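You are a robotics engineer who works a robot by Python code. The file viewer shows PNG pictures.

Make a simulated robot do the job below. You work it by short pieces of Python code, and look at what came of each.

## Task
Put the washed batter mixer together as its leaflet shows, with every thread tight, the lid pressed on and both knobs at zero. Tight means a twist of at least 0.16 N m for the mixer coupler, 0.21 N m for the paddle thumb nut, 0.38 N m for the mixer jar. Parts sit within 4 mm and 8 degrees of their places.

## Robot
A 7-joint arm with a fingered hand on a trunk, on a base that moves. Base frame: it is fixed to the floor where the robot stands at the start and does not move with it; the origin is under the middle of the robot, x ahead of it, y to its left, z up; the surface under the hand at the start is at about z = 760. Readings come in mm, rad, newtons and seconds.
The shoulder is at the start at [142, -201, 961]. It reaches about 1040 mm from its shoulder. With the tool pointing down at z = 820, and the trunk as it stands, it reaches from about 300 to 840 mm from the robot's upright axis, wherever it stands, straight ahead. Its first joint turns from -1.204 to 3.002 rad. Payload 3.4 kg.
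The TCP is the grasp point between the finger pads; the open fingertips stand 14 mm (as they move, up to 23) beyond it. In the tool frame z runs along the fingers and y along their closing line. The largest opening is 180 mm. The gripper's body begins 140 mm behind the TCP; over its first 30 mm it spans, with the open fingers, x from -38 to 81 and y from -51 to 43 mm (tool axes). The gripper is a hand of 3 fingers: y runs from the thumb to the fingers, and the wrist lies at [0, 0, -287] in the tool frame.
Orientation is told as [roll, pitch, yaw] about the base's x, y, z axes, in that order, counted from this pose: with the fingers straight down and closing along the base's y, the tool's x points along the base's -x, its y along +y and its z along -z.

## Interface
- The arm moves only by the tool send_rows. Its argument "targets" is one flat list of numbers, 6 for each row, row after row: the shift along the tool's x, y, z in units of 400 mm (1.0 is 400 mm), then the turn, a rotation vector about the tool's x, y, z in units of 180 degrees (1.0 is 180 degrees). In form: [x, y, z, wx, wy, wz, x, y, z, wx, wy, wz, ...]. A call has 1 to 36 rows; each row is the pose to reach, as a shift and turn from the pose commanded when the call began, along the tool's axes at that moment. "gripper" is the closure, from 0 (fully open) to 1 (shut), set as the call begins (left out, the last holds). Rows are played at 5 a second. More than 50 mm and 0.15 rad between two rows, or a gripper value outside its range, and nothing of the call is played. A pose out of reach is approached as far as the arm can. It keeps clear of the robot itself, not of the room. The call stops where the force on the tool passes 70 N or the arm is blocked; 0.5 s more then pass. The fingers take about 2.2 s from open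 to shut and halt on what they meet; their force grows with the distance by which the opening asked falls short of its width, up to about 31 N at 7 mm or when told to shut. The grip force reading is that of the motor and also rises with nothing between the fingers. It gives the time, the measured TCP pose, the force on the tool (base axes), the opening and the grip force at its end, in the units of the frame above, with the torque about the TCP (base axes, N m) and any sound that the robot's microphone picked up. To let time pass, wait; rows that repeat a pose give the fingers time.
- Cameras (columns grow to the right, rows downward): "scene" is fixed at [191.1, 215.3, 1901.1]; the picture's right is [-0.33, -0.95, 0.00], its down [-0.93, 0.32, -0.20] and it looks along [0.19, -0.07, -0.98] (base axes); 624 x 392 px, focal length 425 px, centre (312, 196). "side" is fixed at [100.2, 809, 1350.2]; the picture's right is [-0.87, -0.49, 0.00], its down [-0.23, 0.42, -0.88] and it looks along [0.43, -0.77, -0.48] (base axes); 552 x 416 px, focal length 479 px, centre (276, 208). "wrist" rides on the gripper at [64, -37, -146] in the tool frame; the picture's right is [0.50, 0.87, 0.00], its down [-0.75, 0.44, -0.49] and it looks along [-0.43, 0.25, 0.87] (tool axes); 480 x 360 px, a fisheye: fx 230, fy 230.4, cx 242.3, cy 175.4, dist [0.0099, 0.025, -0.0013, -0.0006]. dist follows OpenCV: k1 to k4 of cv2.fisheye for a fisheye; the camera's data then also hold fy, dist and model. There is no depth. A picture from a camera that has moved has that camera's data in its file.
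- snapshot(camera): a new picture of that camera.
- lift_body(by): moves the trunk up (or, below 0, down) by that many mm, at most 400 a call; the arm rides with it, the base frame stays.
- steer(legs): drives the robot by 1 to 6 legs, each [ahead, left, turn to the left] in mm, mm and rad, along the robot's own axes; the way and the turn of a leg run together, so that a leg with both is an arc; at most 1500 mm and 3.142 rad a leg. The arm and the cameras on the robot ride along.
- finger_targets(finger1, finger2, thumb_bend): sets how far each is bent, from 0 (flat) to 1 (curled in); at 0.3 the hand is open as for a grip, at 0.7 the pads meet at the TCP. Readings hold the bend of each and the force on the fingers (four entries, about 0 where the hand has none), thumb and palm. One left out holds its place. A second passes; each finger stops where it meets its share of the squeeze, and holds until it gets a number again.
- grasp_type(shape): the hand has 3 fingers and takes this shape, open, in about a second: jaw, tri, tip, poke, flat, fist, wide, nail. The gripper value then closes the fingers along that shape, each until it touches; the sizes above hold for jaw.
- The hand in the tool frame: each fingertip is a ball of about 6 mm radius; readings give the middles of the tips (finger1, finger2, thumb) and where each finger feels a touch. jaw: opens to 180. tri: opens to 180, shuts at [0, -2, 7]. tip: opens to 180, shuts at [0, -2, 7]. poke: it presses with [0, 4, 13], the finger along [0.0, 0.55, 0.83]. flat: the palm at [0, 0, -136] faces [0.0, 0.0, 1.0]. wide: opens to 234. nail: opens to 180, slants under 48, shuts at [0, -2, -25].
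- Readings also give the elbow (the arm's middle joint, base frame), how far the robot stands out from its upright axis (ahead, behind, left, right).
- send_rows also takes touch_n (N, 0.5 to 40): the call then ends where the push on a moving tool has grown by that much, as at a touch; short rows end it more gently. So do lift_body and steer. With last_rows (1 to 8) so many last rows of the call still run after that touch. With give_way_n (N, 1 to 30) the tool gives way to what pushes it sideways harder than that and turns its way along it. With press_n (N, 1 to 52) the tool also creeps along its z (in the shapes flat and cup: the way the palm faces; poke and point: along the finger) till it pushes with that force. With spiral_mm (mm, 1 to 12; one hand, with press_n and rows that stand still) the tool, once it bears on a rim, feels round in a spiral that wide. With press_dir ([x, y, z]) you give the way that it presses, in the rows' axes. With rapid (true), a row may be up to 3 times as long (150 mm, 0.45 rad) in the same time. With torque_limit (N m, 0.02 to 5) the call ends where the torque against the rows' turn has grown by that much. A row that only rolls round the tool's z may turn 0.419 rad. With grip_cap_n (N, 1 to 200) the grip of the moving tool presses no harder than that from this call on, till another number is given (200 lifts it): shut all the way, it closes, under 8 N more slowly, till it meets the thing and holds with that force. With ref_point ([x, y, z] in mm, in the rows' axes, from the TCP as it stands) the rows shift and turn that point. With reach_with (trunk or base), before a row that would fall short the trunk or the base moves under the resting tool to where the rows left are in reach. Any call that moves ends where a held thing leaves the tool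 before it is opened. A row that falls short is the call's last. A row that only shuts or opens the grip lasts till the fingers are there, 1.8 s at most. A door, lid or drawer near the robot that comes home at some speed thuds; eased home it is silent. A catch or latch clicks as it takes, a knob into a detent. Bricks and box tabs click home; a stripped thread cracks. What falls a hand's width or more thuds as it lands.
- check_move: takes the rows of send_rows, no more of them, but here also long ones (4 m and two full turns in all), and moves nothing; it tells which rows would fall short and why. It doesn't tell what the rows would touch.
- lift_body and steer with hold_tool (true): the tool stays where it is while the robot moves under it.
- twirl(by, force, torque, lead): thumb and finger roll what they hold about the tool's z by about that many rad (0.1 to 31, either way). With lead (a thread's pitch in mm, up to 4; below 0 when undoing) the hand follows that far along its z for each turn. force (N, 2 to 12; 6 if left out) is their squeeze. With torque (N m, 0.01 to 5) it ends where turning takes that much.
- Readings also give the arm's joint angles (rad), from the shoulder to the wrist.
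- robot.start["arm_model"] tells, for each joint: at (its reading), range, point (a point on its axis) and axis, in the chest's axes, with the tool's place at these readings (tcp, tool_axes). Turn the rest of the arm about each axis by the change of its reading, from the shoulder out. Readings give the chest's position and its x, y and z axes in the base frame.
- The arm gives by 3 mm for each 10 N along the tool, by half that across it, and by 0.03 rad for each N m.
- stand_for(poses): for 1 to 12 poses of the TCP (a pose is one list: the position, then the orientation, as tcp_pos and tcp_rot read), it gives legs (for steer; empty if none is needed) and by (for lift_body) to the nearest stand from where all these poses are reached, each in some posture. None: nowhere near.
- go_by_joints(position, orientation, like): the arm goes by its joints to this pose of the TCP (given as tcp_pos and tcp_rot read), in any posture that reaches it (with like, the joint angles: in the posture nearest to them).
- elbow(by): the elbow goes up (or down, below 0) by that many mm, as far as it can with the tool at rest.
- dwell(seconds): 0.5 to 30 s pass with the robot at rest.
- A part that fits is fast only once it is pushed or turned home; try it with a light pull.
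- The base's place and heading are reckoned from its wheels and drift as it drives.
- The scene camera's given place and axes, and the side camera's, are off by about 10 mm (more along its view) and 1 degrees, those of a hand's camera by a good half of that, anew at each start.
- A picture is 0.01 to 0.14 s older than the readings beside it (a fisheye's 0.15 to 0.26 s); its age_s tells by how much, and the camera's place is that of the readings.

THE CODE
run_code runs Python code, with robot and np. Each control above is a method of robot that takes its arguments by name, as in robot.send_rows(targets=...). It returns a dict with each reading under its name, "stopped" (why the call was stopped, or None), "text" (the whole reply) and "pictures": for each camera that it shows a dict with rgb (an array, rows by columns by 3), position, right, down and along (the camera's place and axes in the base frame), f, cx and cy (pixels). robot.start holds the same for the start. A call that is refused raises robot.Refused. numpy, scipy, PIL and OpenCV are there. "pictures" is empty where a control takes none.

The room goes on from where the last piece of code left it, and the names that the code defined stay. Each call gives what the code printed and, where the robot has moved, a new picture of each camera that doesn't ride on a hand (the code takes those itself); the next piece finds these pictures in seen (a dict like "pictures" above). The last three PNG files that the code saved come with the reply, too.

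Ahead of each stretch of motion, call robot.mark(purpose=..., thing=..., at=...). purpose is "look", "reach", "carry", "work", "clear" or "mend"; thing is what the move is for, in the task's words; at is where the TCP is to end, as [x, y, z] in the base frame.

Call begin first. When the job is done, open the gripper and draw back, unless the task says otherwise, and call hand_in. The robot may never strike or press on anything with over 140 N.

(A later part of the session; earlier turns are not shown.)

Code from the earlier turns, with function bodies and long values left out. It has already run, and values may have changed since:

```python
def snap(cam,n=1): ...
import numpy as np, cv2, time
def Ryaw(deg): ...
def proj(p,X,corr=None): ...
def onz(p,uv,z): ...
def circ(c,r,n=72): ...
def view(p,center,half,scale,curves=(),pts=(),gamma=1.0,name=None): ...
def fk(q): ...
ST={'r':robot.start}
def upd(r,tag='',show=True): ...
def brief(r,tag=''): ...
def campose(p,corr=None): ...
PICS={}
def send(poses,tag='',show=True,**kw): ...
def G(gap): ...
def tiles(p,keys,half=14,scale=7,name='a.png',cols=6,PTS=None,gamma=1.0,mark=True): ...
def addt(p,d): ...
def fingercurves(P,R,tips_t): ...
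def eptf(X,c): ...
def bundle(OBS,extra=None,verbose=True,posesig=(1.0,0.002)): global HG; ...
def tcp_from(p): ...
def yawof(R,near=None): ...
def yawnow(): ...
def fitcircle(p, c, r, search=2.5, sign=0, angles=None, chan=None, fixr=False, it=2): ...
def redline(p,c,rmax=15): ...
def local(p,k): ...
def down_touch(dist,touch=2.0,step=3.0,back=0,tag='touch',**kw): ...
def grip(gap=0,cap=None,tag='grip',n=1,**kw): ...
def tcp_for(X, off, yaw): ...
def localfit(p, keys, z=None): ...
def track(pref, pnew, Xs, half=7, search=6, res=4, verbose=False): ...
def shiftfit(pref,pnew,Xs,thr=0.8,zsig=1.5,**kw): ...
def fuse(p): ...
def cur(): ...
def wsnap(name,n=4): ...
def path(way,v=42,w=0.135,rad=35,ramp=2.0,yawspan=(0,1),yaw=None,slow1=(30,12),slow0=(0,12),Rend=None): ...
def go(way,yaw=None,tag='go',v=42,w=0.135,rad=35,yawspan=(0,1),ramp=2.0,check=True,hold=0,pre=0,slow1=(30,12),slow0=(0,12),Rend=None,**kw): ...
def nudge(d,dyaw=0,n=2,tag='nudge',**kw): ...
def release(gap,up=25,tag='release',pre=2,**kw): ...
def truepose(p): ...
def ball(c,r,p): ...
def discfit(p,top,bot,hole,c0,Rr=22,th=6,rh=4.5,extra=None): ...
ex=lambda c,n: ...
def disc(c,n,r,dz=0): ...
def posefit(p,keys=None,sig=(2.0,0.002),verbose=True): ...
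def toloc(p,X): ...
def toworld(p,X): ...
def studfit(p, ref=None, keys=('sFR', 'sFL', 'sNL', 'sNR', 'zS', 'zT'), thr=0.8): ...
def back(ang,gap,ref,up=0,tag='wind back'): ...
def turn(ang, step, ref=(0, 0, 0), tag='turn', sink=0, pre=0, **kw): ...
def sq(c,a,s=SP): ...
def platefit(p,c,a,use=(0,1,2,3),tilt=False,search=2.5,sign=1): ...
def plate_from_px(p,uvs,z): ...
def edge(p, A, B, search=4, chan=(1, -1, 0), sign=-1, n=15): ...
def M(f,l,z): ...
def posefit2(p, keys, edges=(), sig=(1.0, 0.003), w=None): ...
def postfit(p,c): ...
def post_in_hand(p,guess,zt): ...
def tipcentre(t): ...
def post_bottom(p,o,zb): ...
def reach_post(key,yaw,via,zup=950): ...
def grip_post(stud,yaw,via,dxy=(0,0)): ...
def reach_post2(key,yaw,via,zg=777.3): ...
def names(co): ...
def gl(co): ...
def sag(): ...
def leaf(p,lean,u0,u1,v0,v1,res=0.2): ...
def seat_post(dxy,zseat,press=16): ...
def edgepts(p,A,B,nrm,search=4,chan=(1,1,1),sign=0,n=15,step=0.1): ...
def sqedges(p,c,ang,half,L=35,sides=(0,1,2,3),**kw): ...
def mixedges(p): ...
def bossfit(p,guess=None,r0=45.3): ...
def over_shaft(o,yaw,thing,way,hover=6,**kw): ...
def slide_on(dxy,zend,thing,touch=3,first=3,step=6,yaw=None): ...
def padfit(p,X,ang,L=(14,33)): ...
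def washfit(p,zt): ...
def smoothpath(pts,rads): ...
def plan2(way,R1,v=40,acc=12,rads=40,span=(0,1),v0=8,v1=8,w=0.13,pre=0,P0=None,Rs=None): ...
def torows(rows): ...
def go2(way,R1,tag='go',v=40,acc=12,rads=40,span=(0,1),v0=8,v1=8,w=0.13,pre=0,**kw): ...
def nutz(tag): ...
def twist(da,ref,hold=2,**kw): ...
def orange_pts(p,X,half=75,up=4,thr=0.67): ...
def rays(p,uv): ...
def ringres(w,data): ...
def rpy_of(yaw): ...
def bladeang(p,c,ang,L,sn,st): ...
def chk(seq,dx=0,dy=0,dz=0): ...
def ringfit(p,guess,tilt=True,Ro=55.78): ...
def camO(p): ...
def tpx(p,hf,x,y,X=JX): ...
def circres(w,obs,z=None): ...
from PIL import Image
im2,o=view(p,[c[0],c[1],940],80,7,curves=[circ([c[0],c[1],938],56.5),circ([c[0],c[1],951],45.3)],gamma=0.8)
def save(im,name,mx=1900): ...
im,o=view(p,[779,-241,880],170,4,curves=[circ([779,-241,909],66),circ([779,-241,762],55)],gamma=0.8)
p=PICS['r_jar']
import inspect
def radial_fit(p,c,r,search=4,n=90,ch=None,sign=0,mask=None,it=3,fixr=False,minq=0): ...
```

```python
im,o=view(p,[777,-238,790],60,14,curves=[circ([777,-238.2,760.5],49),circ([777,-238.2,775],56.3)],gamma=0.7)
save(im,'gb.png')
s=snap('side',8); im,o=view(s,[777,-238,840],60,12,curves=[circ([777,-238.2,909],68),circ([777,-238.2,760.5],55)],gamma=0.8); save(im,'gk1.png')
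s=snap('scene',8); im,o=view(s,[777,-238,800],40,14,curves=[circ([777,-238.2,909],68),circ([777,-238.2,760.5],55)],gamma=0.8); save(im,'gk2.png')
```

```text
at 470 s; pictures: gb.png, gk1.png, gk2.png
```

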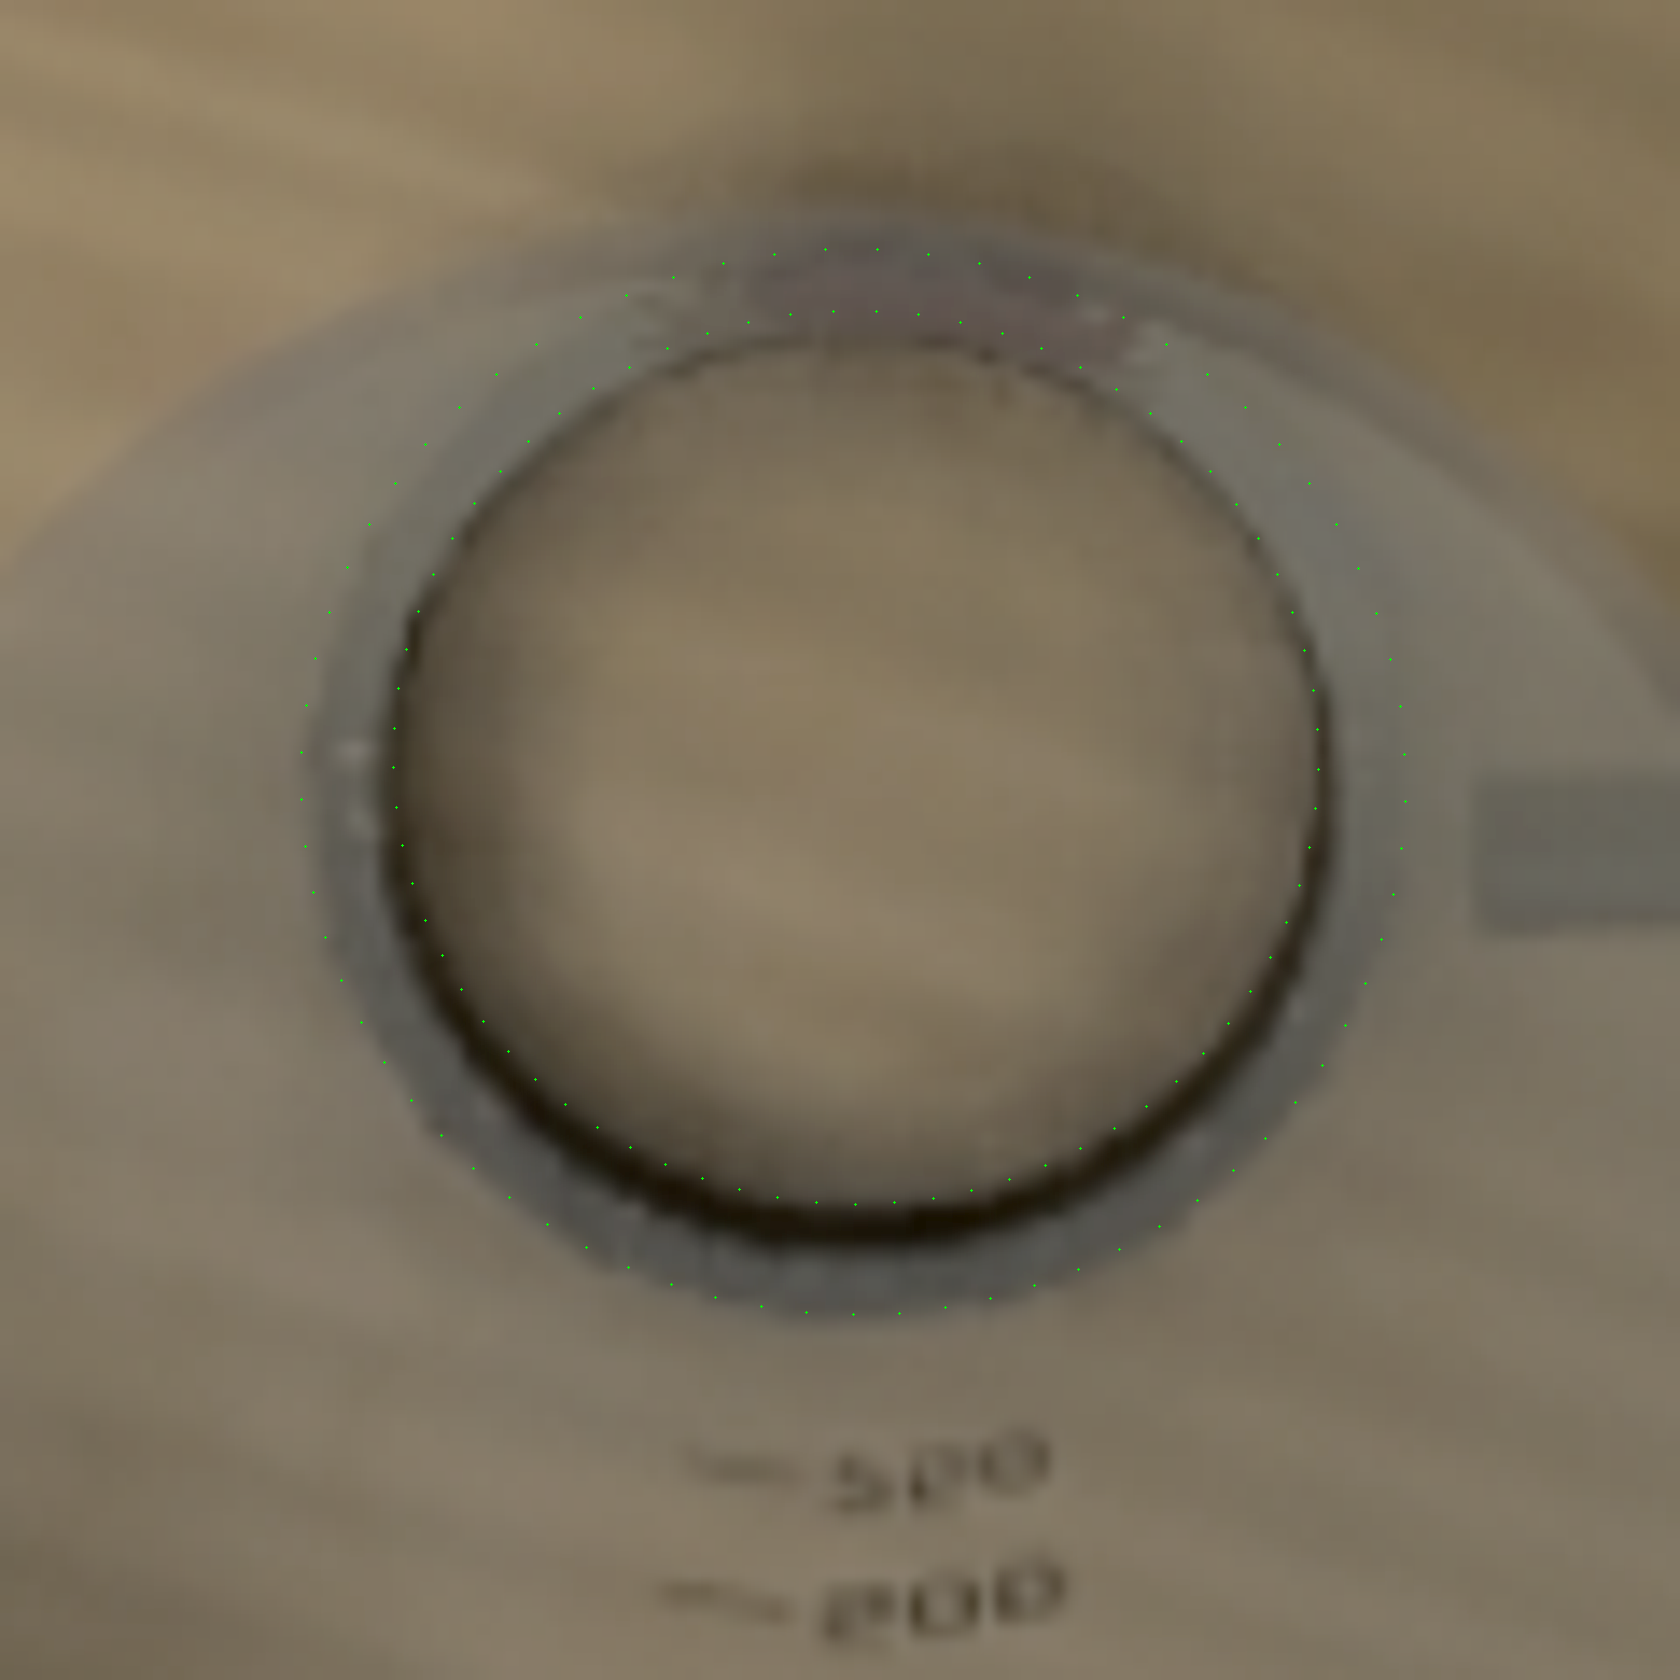

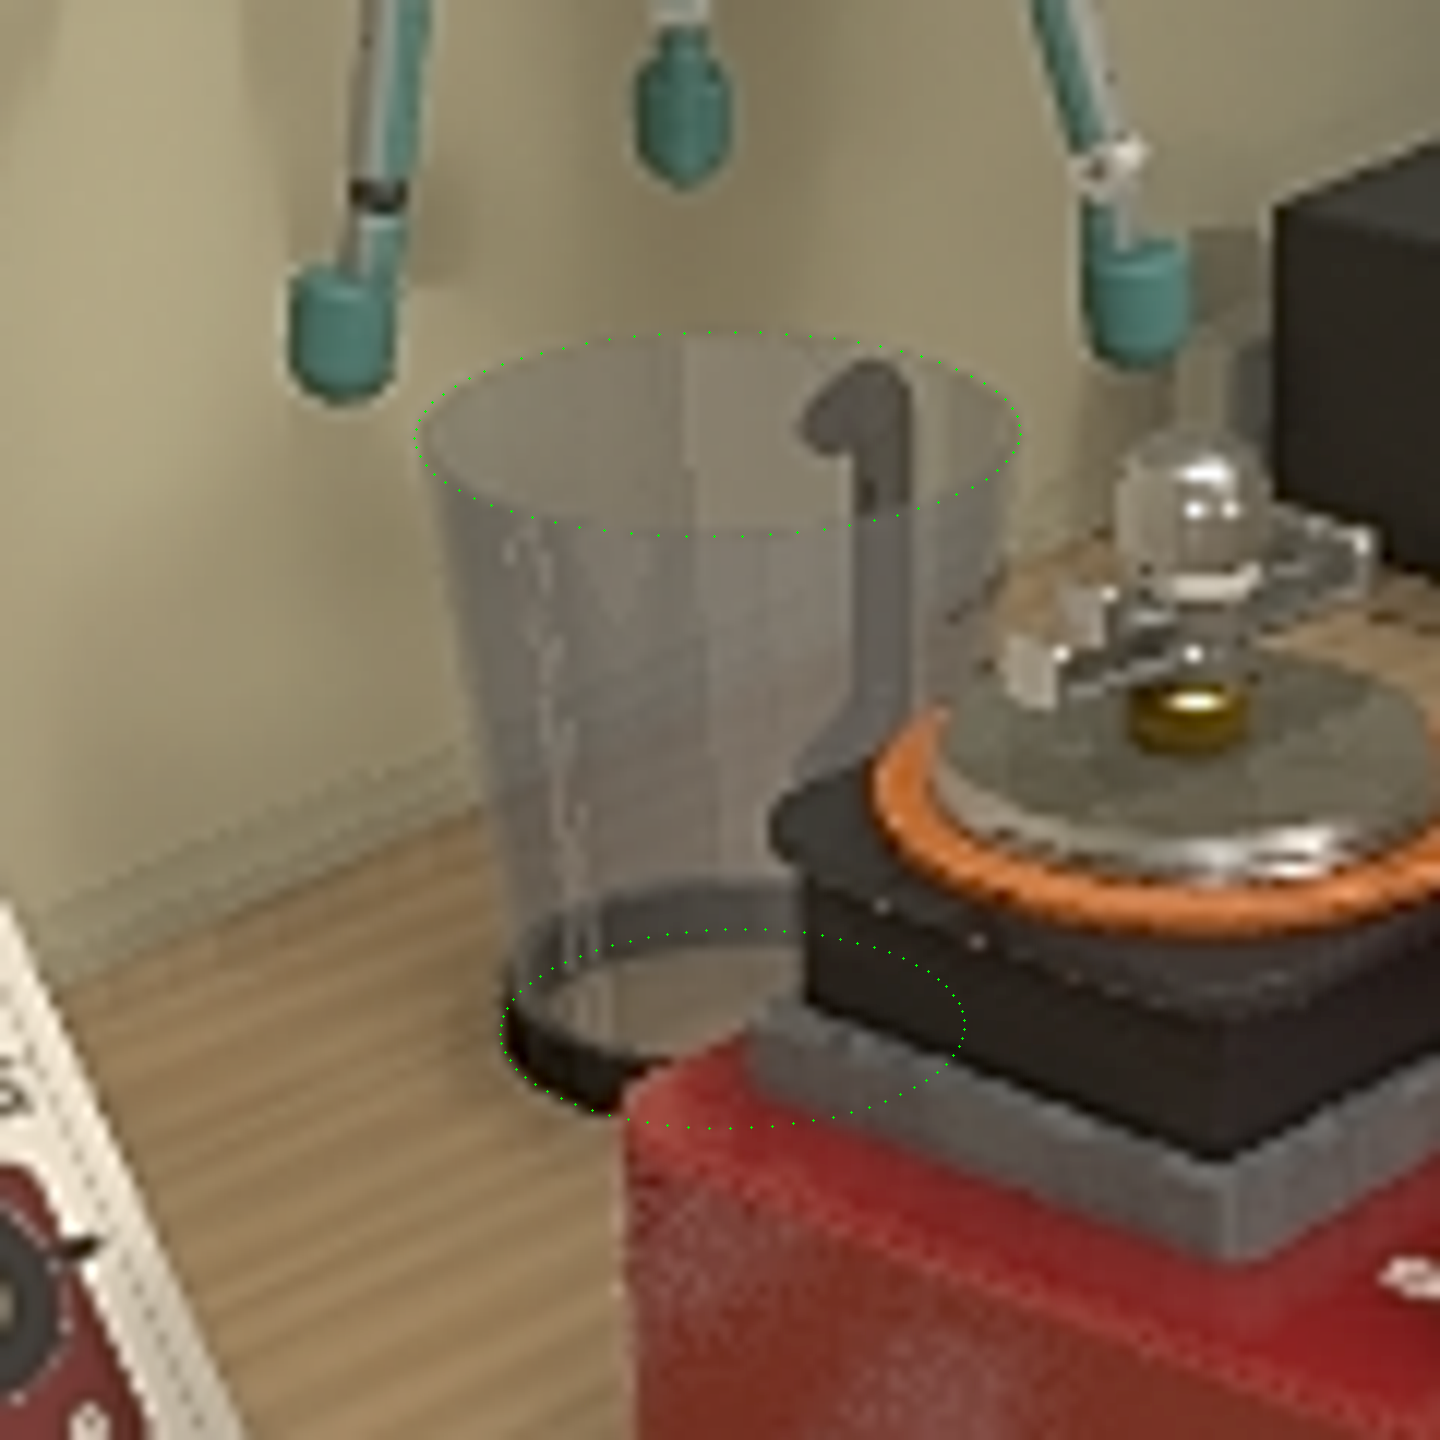

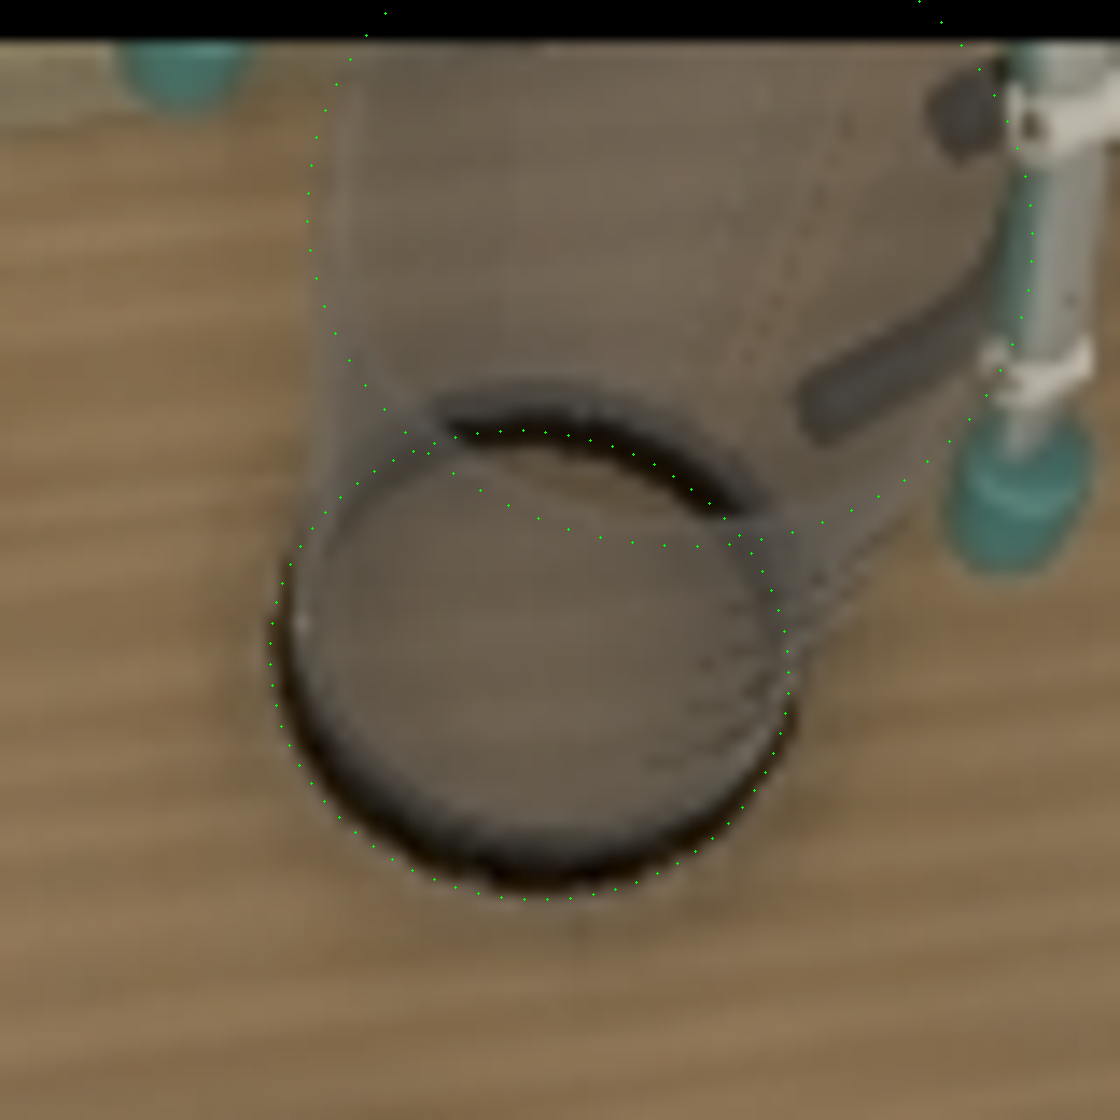

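```python
robot.mark(purpose="reach", thing="mixer jar", at=[777.6,-236.8,900])
r=go2([(777.8,-237.2,925),(777.8,-236.8,900)],Ryaw(158),'down at jar',v=22,rads=15,gripper=G(158))
r=grip(0,20,'grip jar',2)
p=wsnap('g_jar',4)
im,o=view(p,[777,-238,880],170,4,curves=[circ([777,-238.2,910],67.6)],gamma=0.8)
save(im,'gb.png')
```

```text
[down at jar] t=471.5 P=[ 777.3 -235.9  900.8] rpy=[ -0.29   0.17 158.31] F=[-0.6 -0.9 -0.6] T=[0.02, 0.02, -0.02] gap=158.3 ff=0.0 stop=None
     tips [[73.3, 43.2, 7.2], [-73.5, 43.6, 6.7], [-0.4, -84.8, 7.9]] ffs [0.0, 0.0, 0.0, 0.0, 0.0, 0.0] q [ 1.98  0.48 -1.69  0.69 -1.44  1.68 -0.99]
     >> joints allow a turn about the tool's z of: [4.014, -1.92]
[grip jar] t=473.5 P=[ 777.5 -235.8  900.4] rpy=[ -0.29   0.17 158.31] F=[ 0.2  0.8 -0.1] T=[-0.04, 0.07, 0.01] gap=121.8 ff=20.3 stop=None
     tips [[59.0, 35.3, 7.0], [-59.6, 35.3, 7.5], [0.4, -67.2, 7.1]] ffs [20.3, 19.8, 0.0, 0.0, 20.3, 0.1] q [ 1.98  0.48 -1.69  0.69 -1.44  1.68 -0.99]
     >> mean force: [-0.05, -0.13, -0.18] | touch: [[58.3, 34.0, 6.5], [-56.7, 34.0, 7.6], [-0.3, -63.7, 0.3]] | joints allow a turn about the tool's z of: [4.014, -1.92]
g_jar tcp [ 777.27 -236.13  900.13] rpy [ -0.2    0.16 158.3 ]
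at 474 s; pictures: scene, side, gb.png
```

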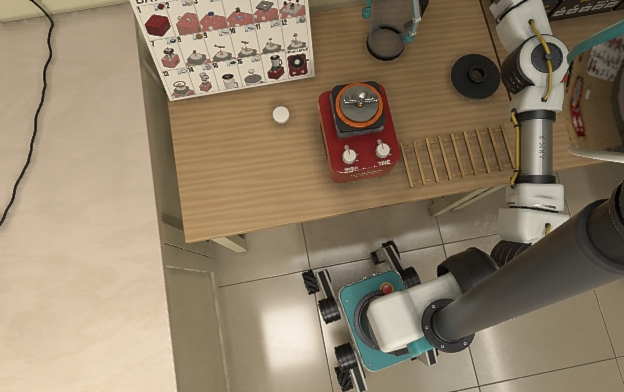

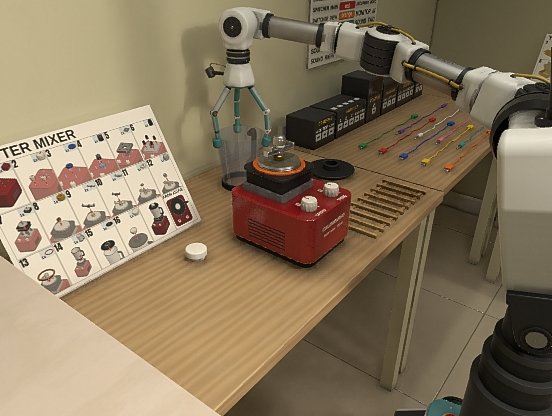

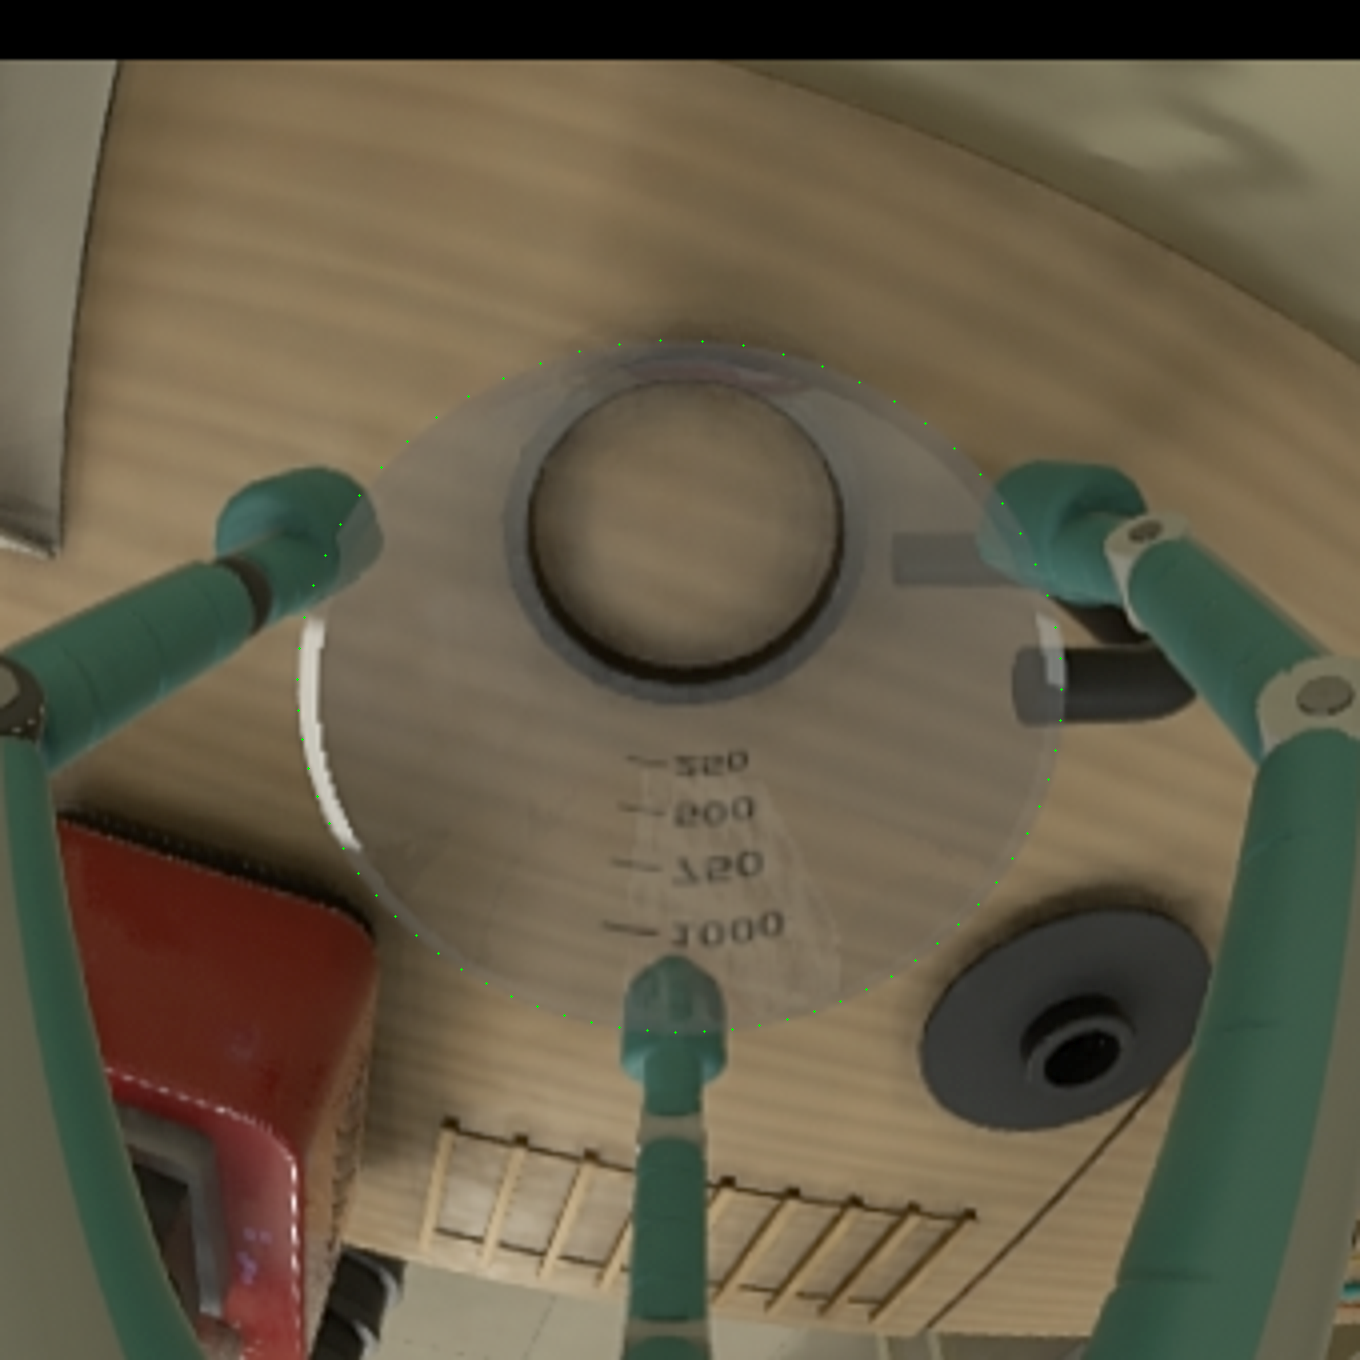

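```python
P,R=cur()
print('rim',radial_fit(p,[777,-238.2,910],67.6,search=2.5,ch=[0.5,0,-0.5],sign=1))
cj=radial_fit(p,[777,-238.2,775],56.3,search=2.5,sign=1); print('collar',cj)
print('tool offset',(np.array([777,-238.2,760.3])-P)@R)
yw=151; Rn=Ryaw(yw); off=Rn@np.array([0.5,2.0,0]); off[2]=0
tgt=np.array([554.0,-46.1,1155])-off
robot.mark(purpose="carry", thing="mixer jar", at=[float(tgt[0]),float(tgt[1]),1078])
r=go2([(777.3,-236,1040),(735,-200,1162),(600,-85,1162),tuple(tgt)],Rn,'carry jar',v=36,acc=8,rads=[50,60,30] if False else 50,v0=5,v1=5,span=(0.2,1))
ST['yaw']=yw
p=wsnap('h_jar',4)
P,R=cur(); B=P+R@np.array([0.5,2.0,140])
im,o=view(p,[B[0],B[1],1000],100,7,curves=[circ([B[0],B[1],B[2]+14.7],56.3),circ([554,-46.1,951],45.3)],gamma=0.8)
save(im,'gb.png')
```

```text
rim (array([ 777.14, -238.19,  910.  ]), np.float64(67.64069627137562), (80, 0.2))
collar (array([ 777.78, -237.54,  775.  ]), np.float64(56.35485972184244), (89, 0.3))
tool offset [  0.12   2.51 139.82]
[carry jar] t=477.8 P=[ 553.5  -44.2 1153.2] rpy=[  0.11   0.17 151.03] F=[ 0.1 -0.2 -3.2] T=[0.05, 0.03, 0.0] gap=121.7 ff=20.7 stop=None
     tips [[60.7, 37.3, 7.2], [-58.8, 36.8, 7.2], [0.2, -65.2, 6.8]] ffs [22.3, 19.9, 0.0, 0.0, 17.7, 0.0] q [ 2.63  0.39 -1.99  1.25 -0.83  1.78 -0.29]
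     >> touch: [[58.3, 35.0, 7.0], [-56.2, 35.2, 6.8], [0.1, -62.5, 1.6]] | joints allow a turn about the tool's z of: [3.491, -2.793]
h_jar tcp [ 553.75  -44.32 1153.7 ] rpy [  0.14   0.19 151.03]
at 478 s; pictures: scene, side, gb.png
```

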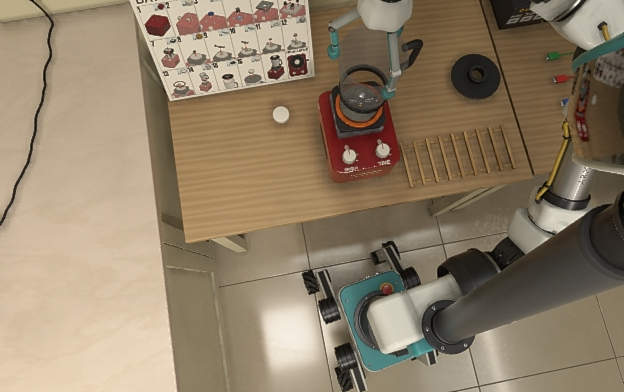

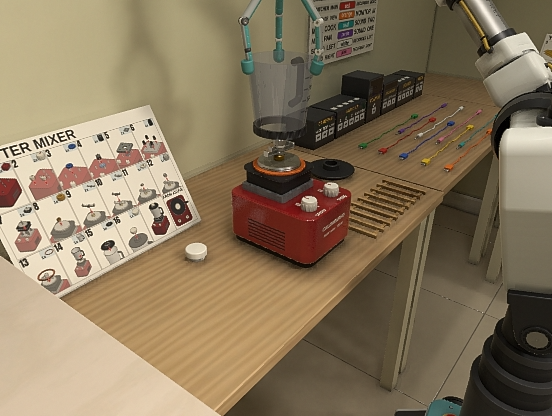

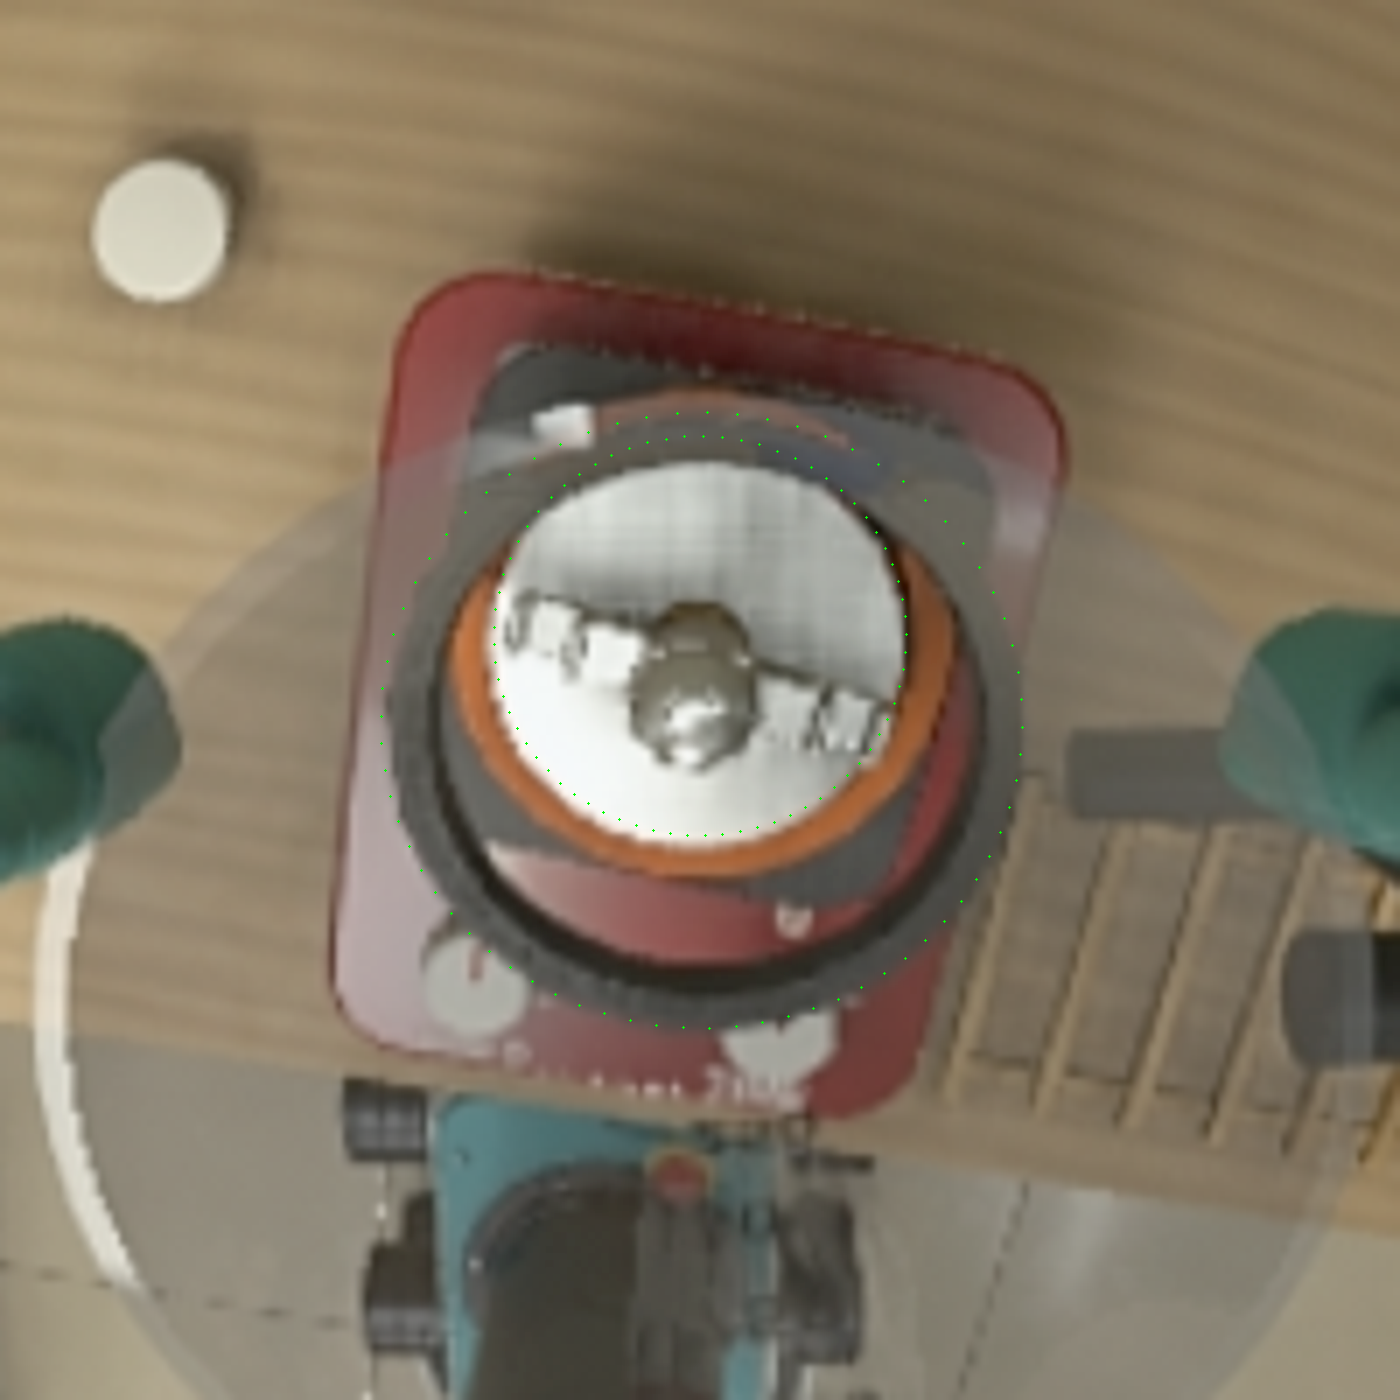

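```python
def jarfit(p,verbose=True):
    P,R=p['tcp'],p['Rt']
    c0=P+R@np.array([0.5,3.0,-9.87]); c1=P+R@np.array([0.5,3.0,125.13])
    rim=radial_fit(p,c0,67.6,search=2.5,ch=[0.5,0,-0.5],sign=1,fixr=False)
    col=radial_fit(p,c1,56.3,search=3,sign=1,fixr=False)
    if verbose: print('rim',rim,(rim[0]-P)@R,'\ncollar',col,(col[0]-P)@R)
    return rim,col
jarfit(PICS['g_jar']); rim,col=jarfit(PICS['h_jar'])
p=PICS['h_jar']
camdir=(210+151)%360
mk=lambda a: abs(((a-camdir+180)%360)-180)>70
print('boss',radial_fit(p,[552,-46.1,951],45.3,search=3,sign=-1,mask=mk,ch=[0,0,1]), radial_fit(p,[552,-46.1,951],45.3,search=3,sign=-1,mask=mk,ch=[0,0,1],fixr=True))
print('gasket',radial_fit(p,[552,-46.1,938],56.5,search=3,sign=-1,mask=mk,ch=[1,-1,0]))
print('nut',onz(p,np.array([0,0]),1003) if False else '')
s=snap('side',8); im,o=view(s,[554,-46,1040],75,10,curves=[circ(rim[0],67.6),circ(col[0],56.3),circ(col[0]-[0,0,14.7],55),circ([553.5,-46.3,951],45.3)],gamma=0.8); save(im,'gk1.png')
```

```text
rim (array([ 777.14, -238.19,  909.99]), np.float64(67.64638913268098), (80, 0.2)) [ 0.67  1.93 -9.87] 
collar (array([ 777.74, -237.48,  774.99]), np.float64(56.32058686831932), (88, 0.28)) [  0.59   1.52 125.14]
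rim (array([ 553.16,  -47.45, 1163.58]), np.float64(67.84840567006096), (82, 0.22)) [ 1.03  3.05 -9.87] 
collar (array([ 553.52,  -47.07, 1028.58]), np.float64(56.20082939525047), (89, 0.42)) [  0.72   2.22 125.13]
boss (array([552.49, -44.67, 951.  ]), np.float64(45.447203217437725), (55, 0.3)) (array([552.32, -44.67, 951.  ]), 45.3, (55, 0.29))
gasket (array([551.32, -45.38, 938.  ]), np.float64(56.67557138273814), (55, 0.39))
nut
at 478 s; pictures: gk1.png
```

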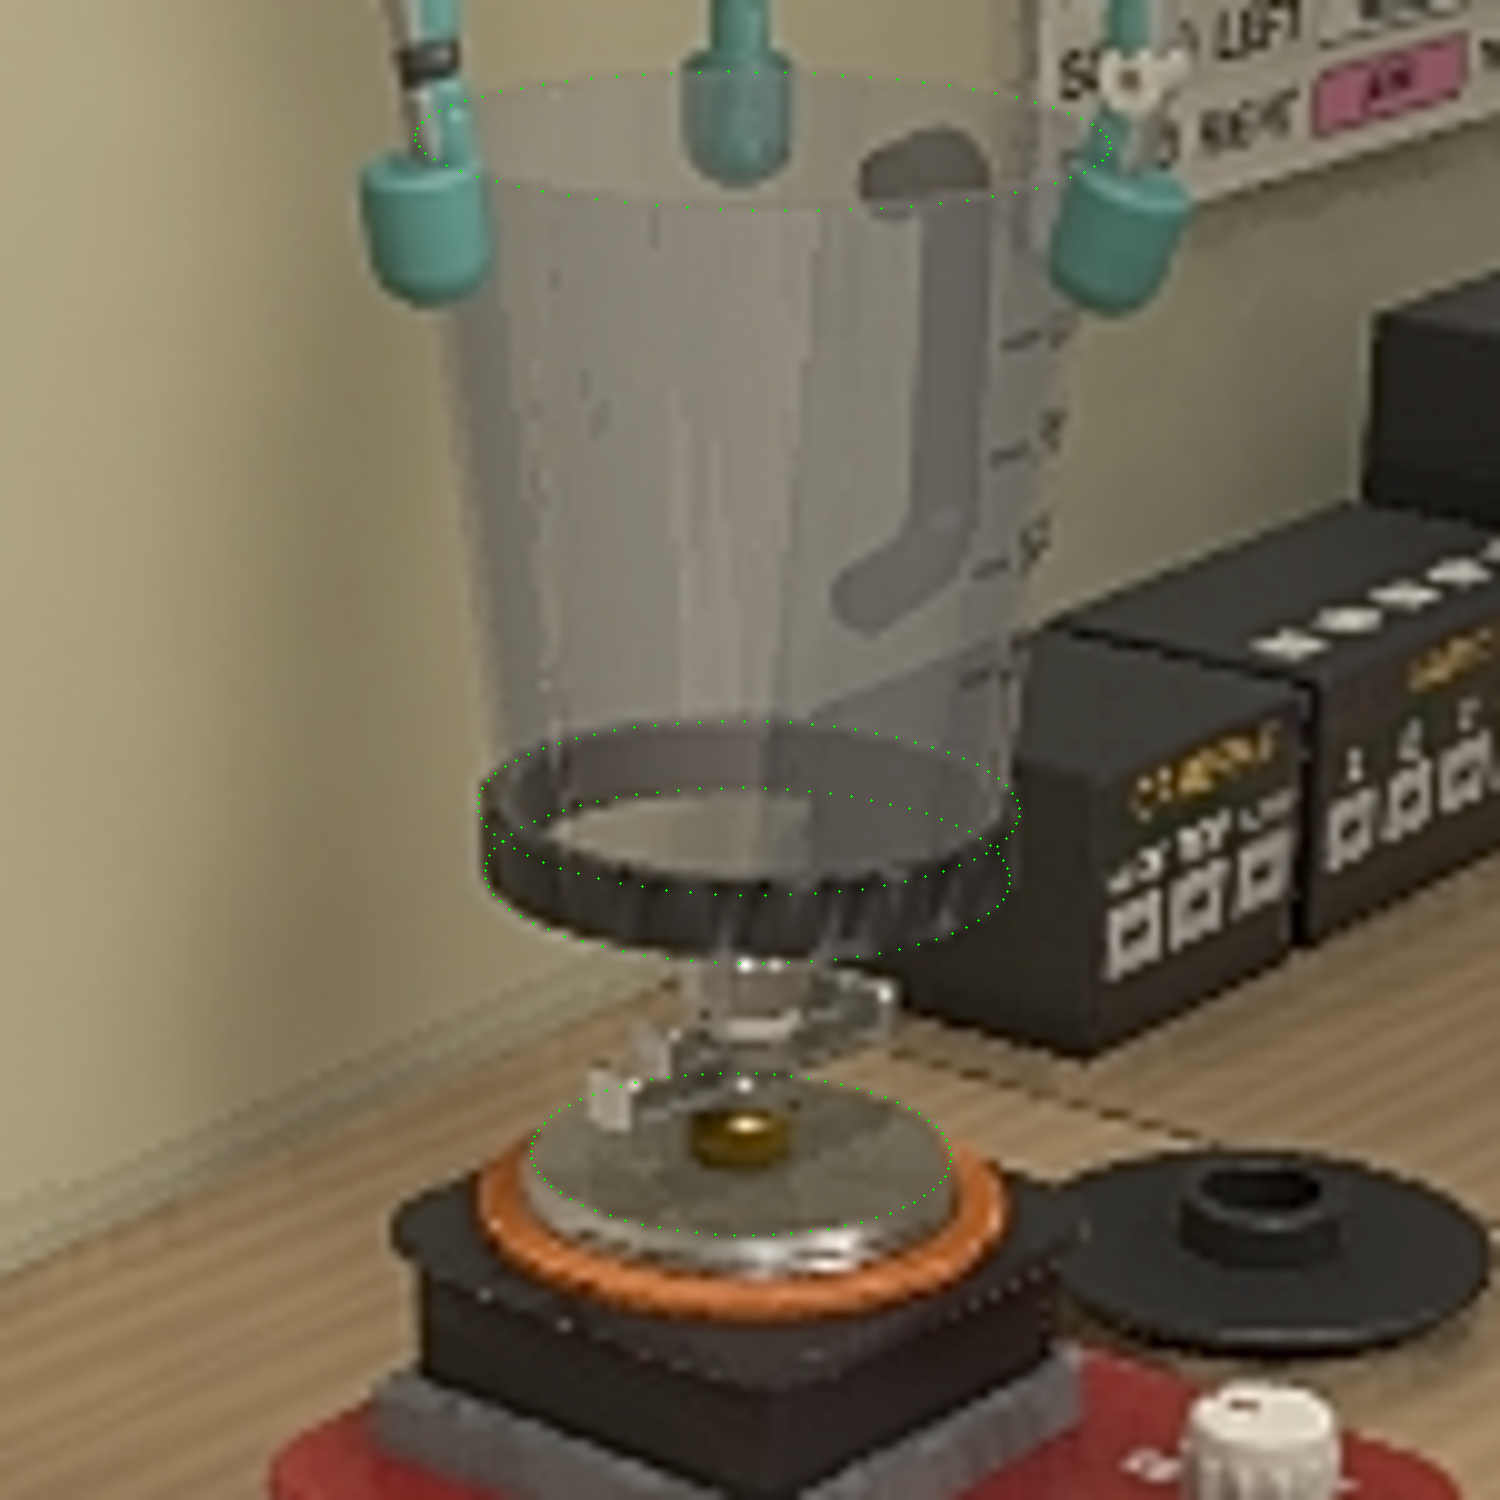

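```python
P,R=cur()
r=go2([(P[0]-0.8,P[1]+1.7,1120),(P[0]-0.8,P[1]+1.7,1098)],Ryaw(151),'lower jar',v=18,acc=6,rads=10,v0=5,v1=4)
p=wsnap('h_jar2',4); rim,col=jarfit(p)
b=radial_fit(p,[552.5,-45.5,951],45.3,search=2.5,sign=-1,mask=mk,ch=[0,0,1],fixr=True); print('boss',b)
im,o=view(p,[553,-46,960],62,12,curves=[circ(col[0],56.3),circ(b[0],45.3),circ(col[0]-[0,0,14.7],48.7)],gamma=0.8)
save(im,'gb.png')
s=snap('side',8); im,o=view(s,[554,-46,965],42,16,curves=[circ(col[0]-[0,0,14.7],55),circ(b[0],45.3)],gamma=0.8); save(im,'gk1.png')
```

```text
[lower jar] t=479.3 P=[ 553.6  -42.1 1100.2] rpy=[  0.     0.06 151.03] F=[-0.4  1.1 -2.1] T=[0.05, -0.02, -0.02] gap=121.7 ff=20.2 stop=None
     tips [[60.7, 37.3, 7.2], [-58.8, 36.8, 7.2], [-0.3, -65.4, 6.8]] ffs [22.2, 20.2, 0.0, 0.0, 17.7, 0.1] q [ 2.58  0.44 -1.99  1.39 -0.88  1.68 -0.23]
     >> touch: [[57.4, 36.5, 7.2], [-55.9, 35.9, 6.4], [0.5, -63.3, 2.1]] | joints allow a turn about the tool's z of: [3.491, -2.793]
h_jar2 tcp [ 553.66  -42.28 1100.12] rpy [ -0.02   0.05 150.95]
rim (array([ 553.18,  -45.96, 1109.99]), np.float64(67.8934326060839), (80, 0.36)) [ 1.37  3.46 -9.87] 
collar (array([553.2 , -44.61, 974.99]), np.float64(56.4924767215388), (88, 0.77)) [  0.62   2.31 125.13]
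boss (array([555.03, -45.95, 951.  ]), 45.3, (55, 0.2))
at 479 s; pictures: scene, side, gb.png, gk1.png
```

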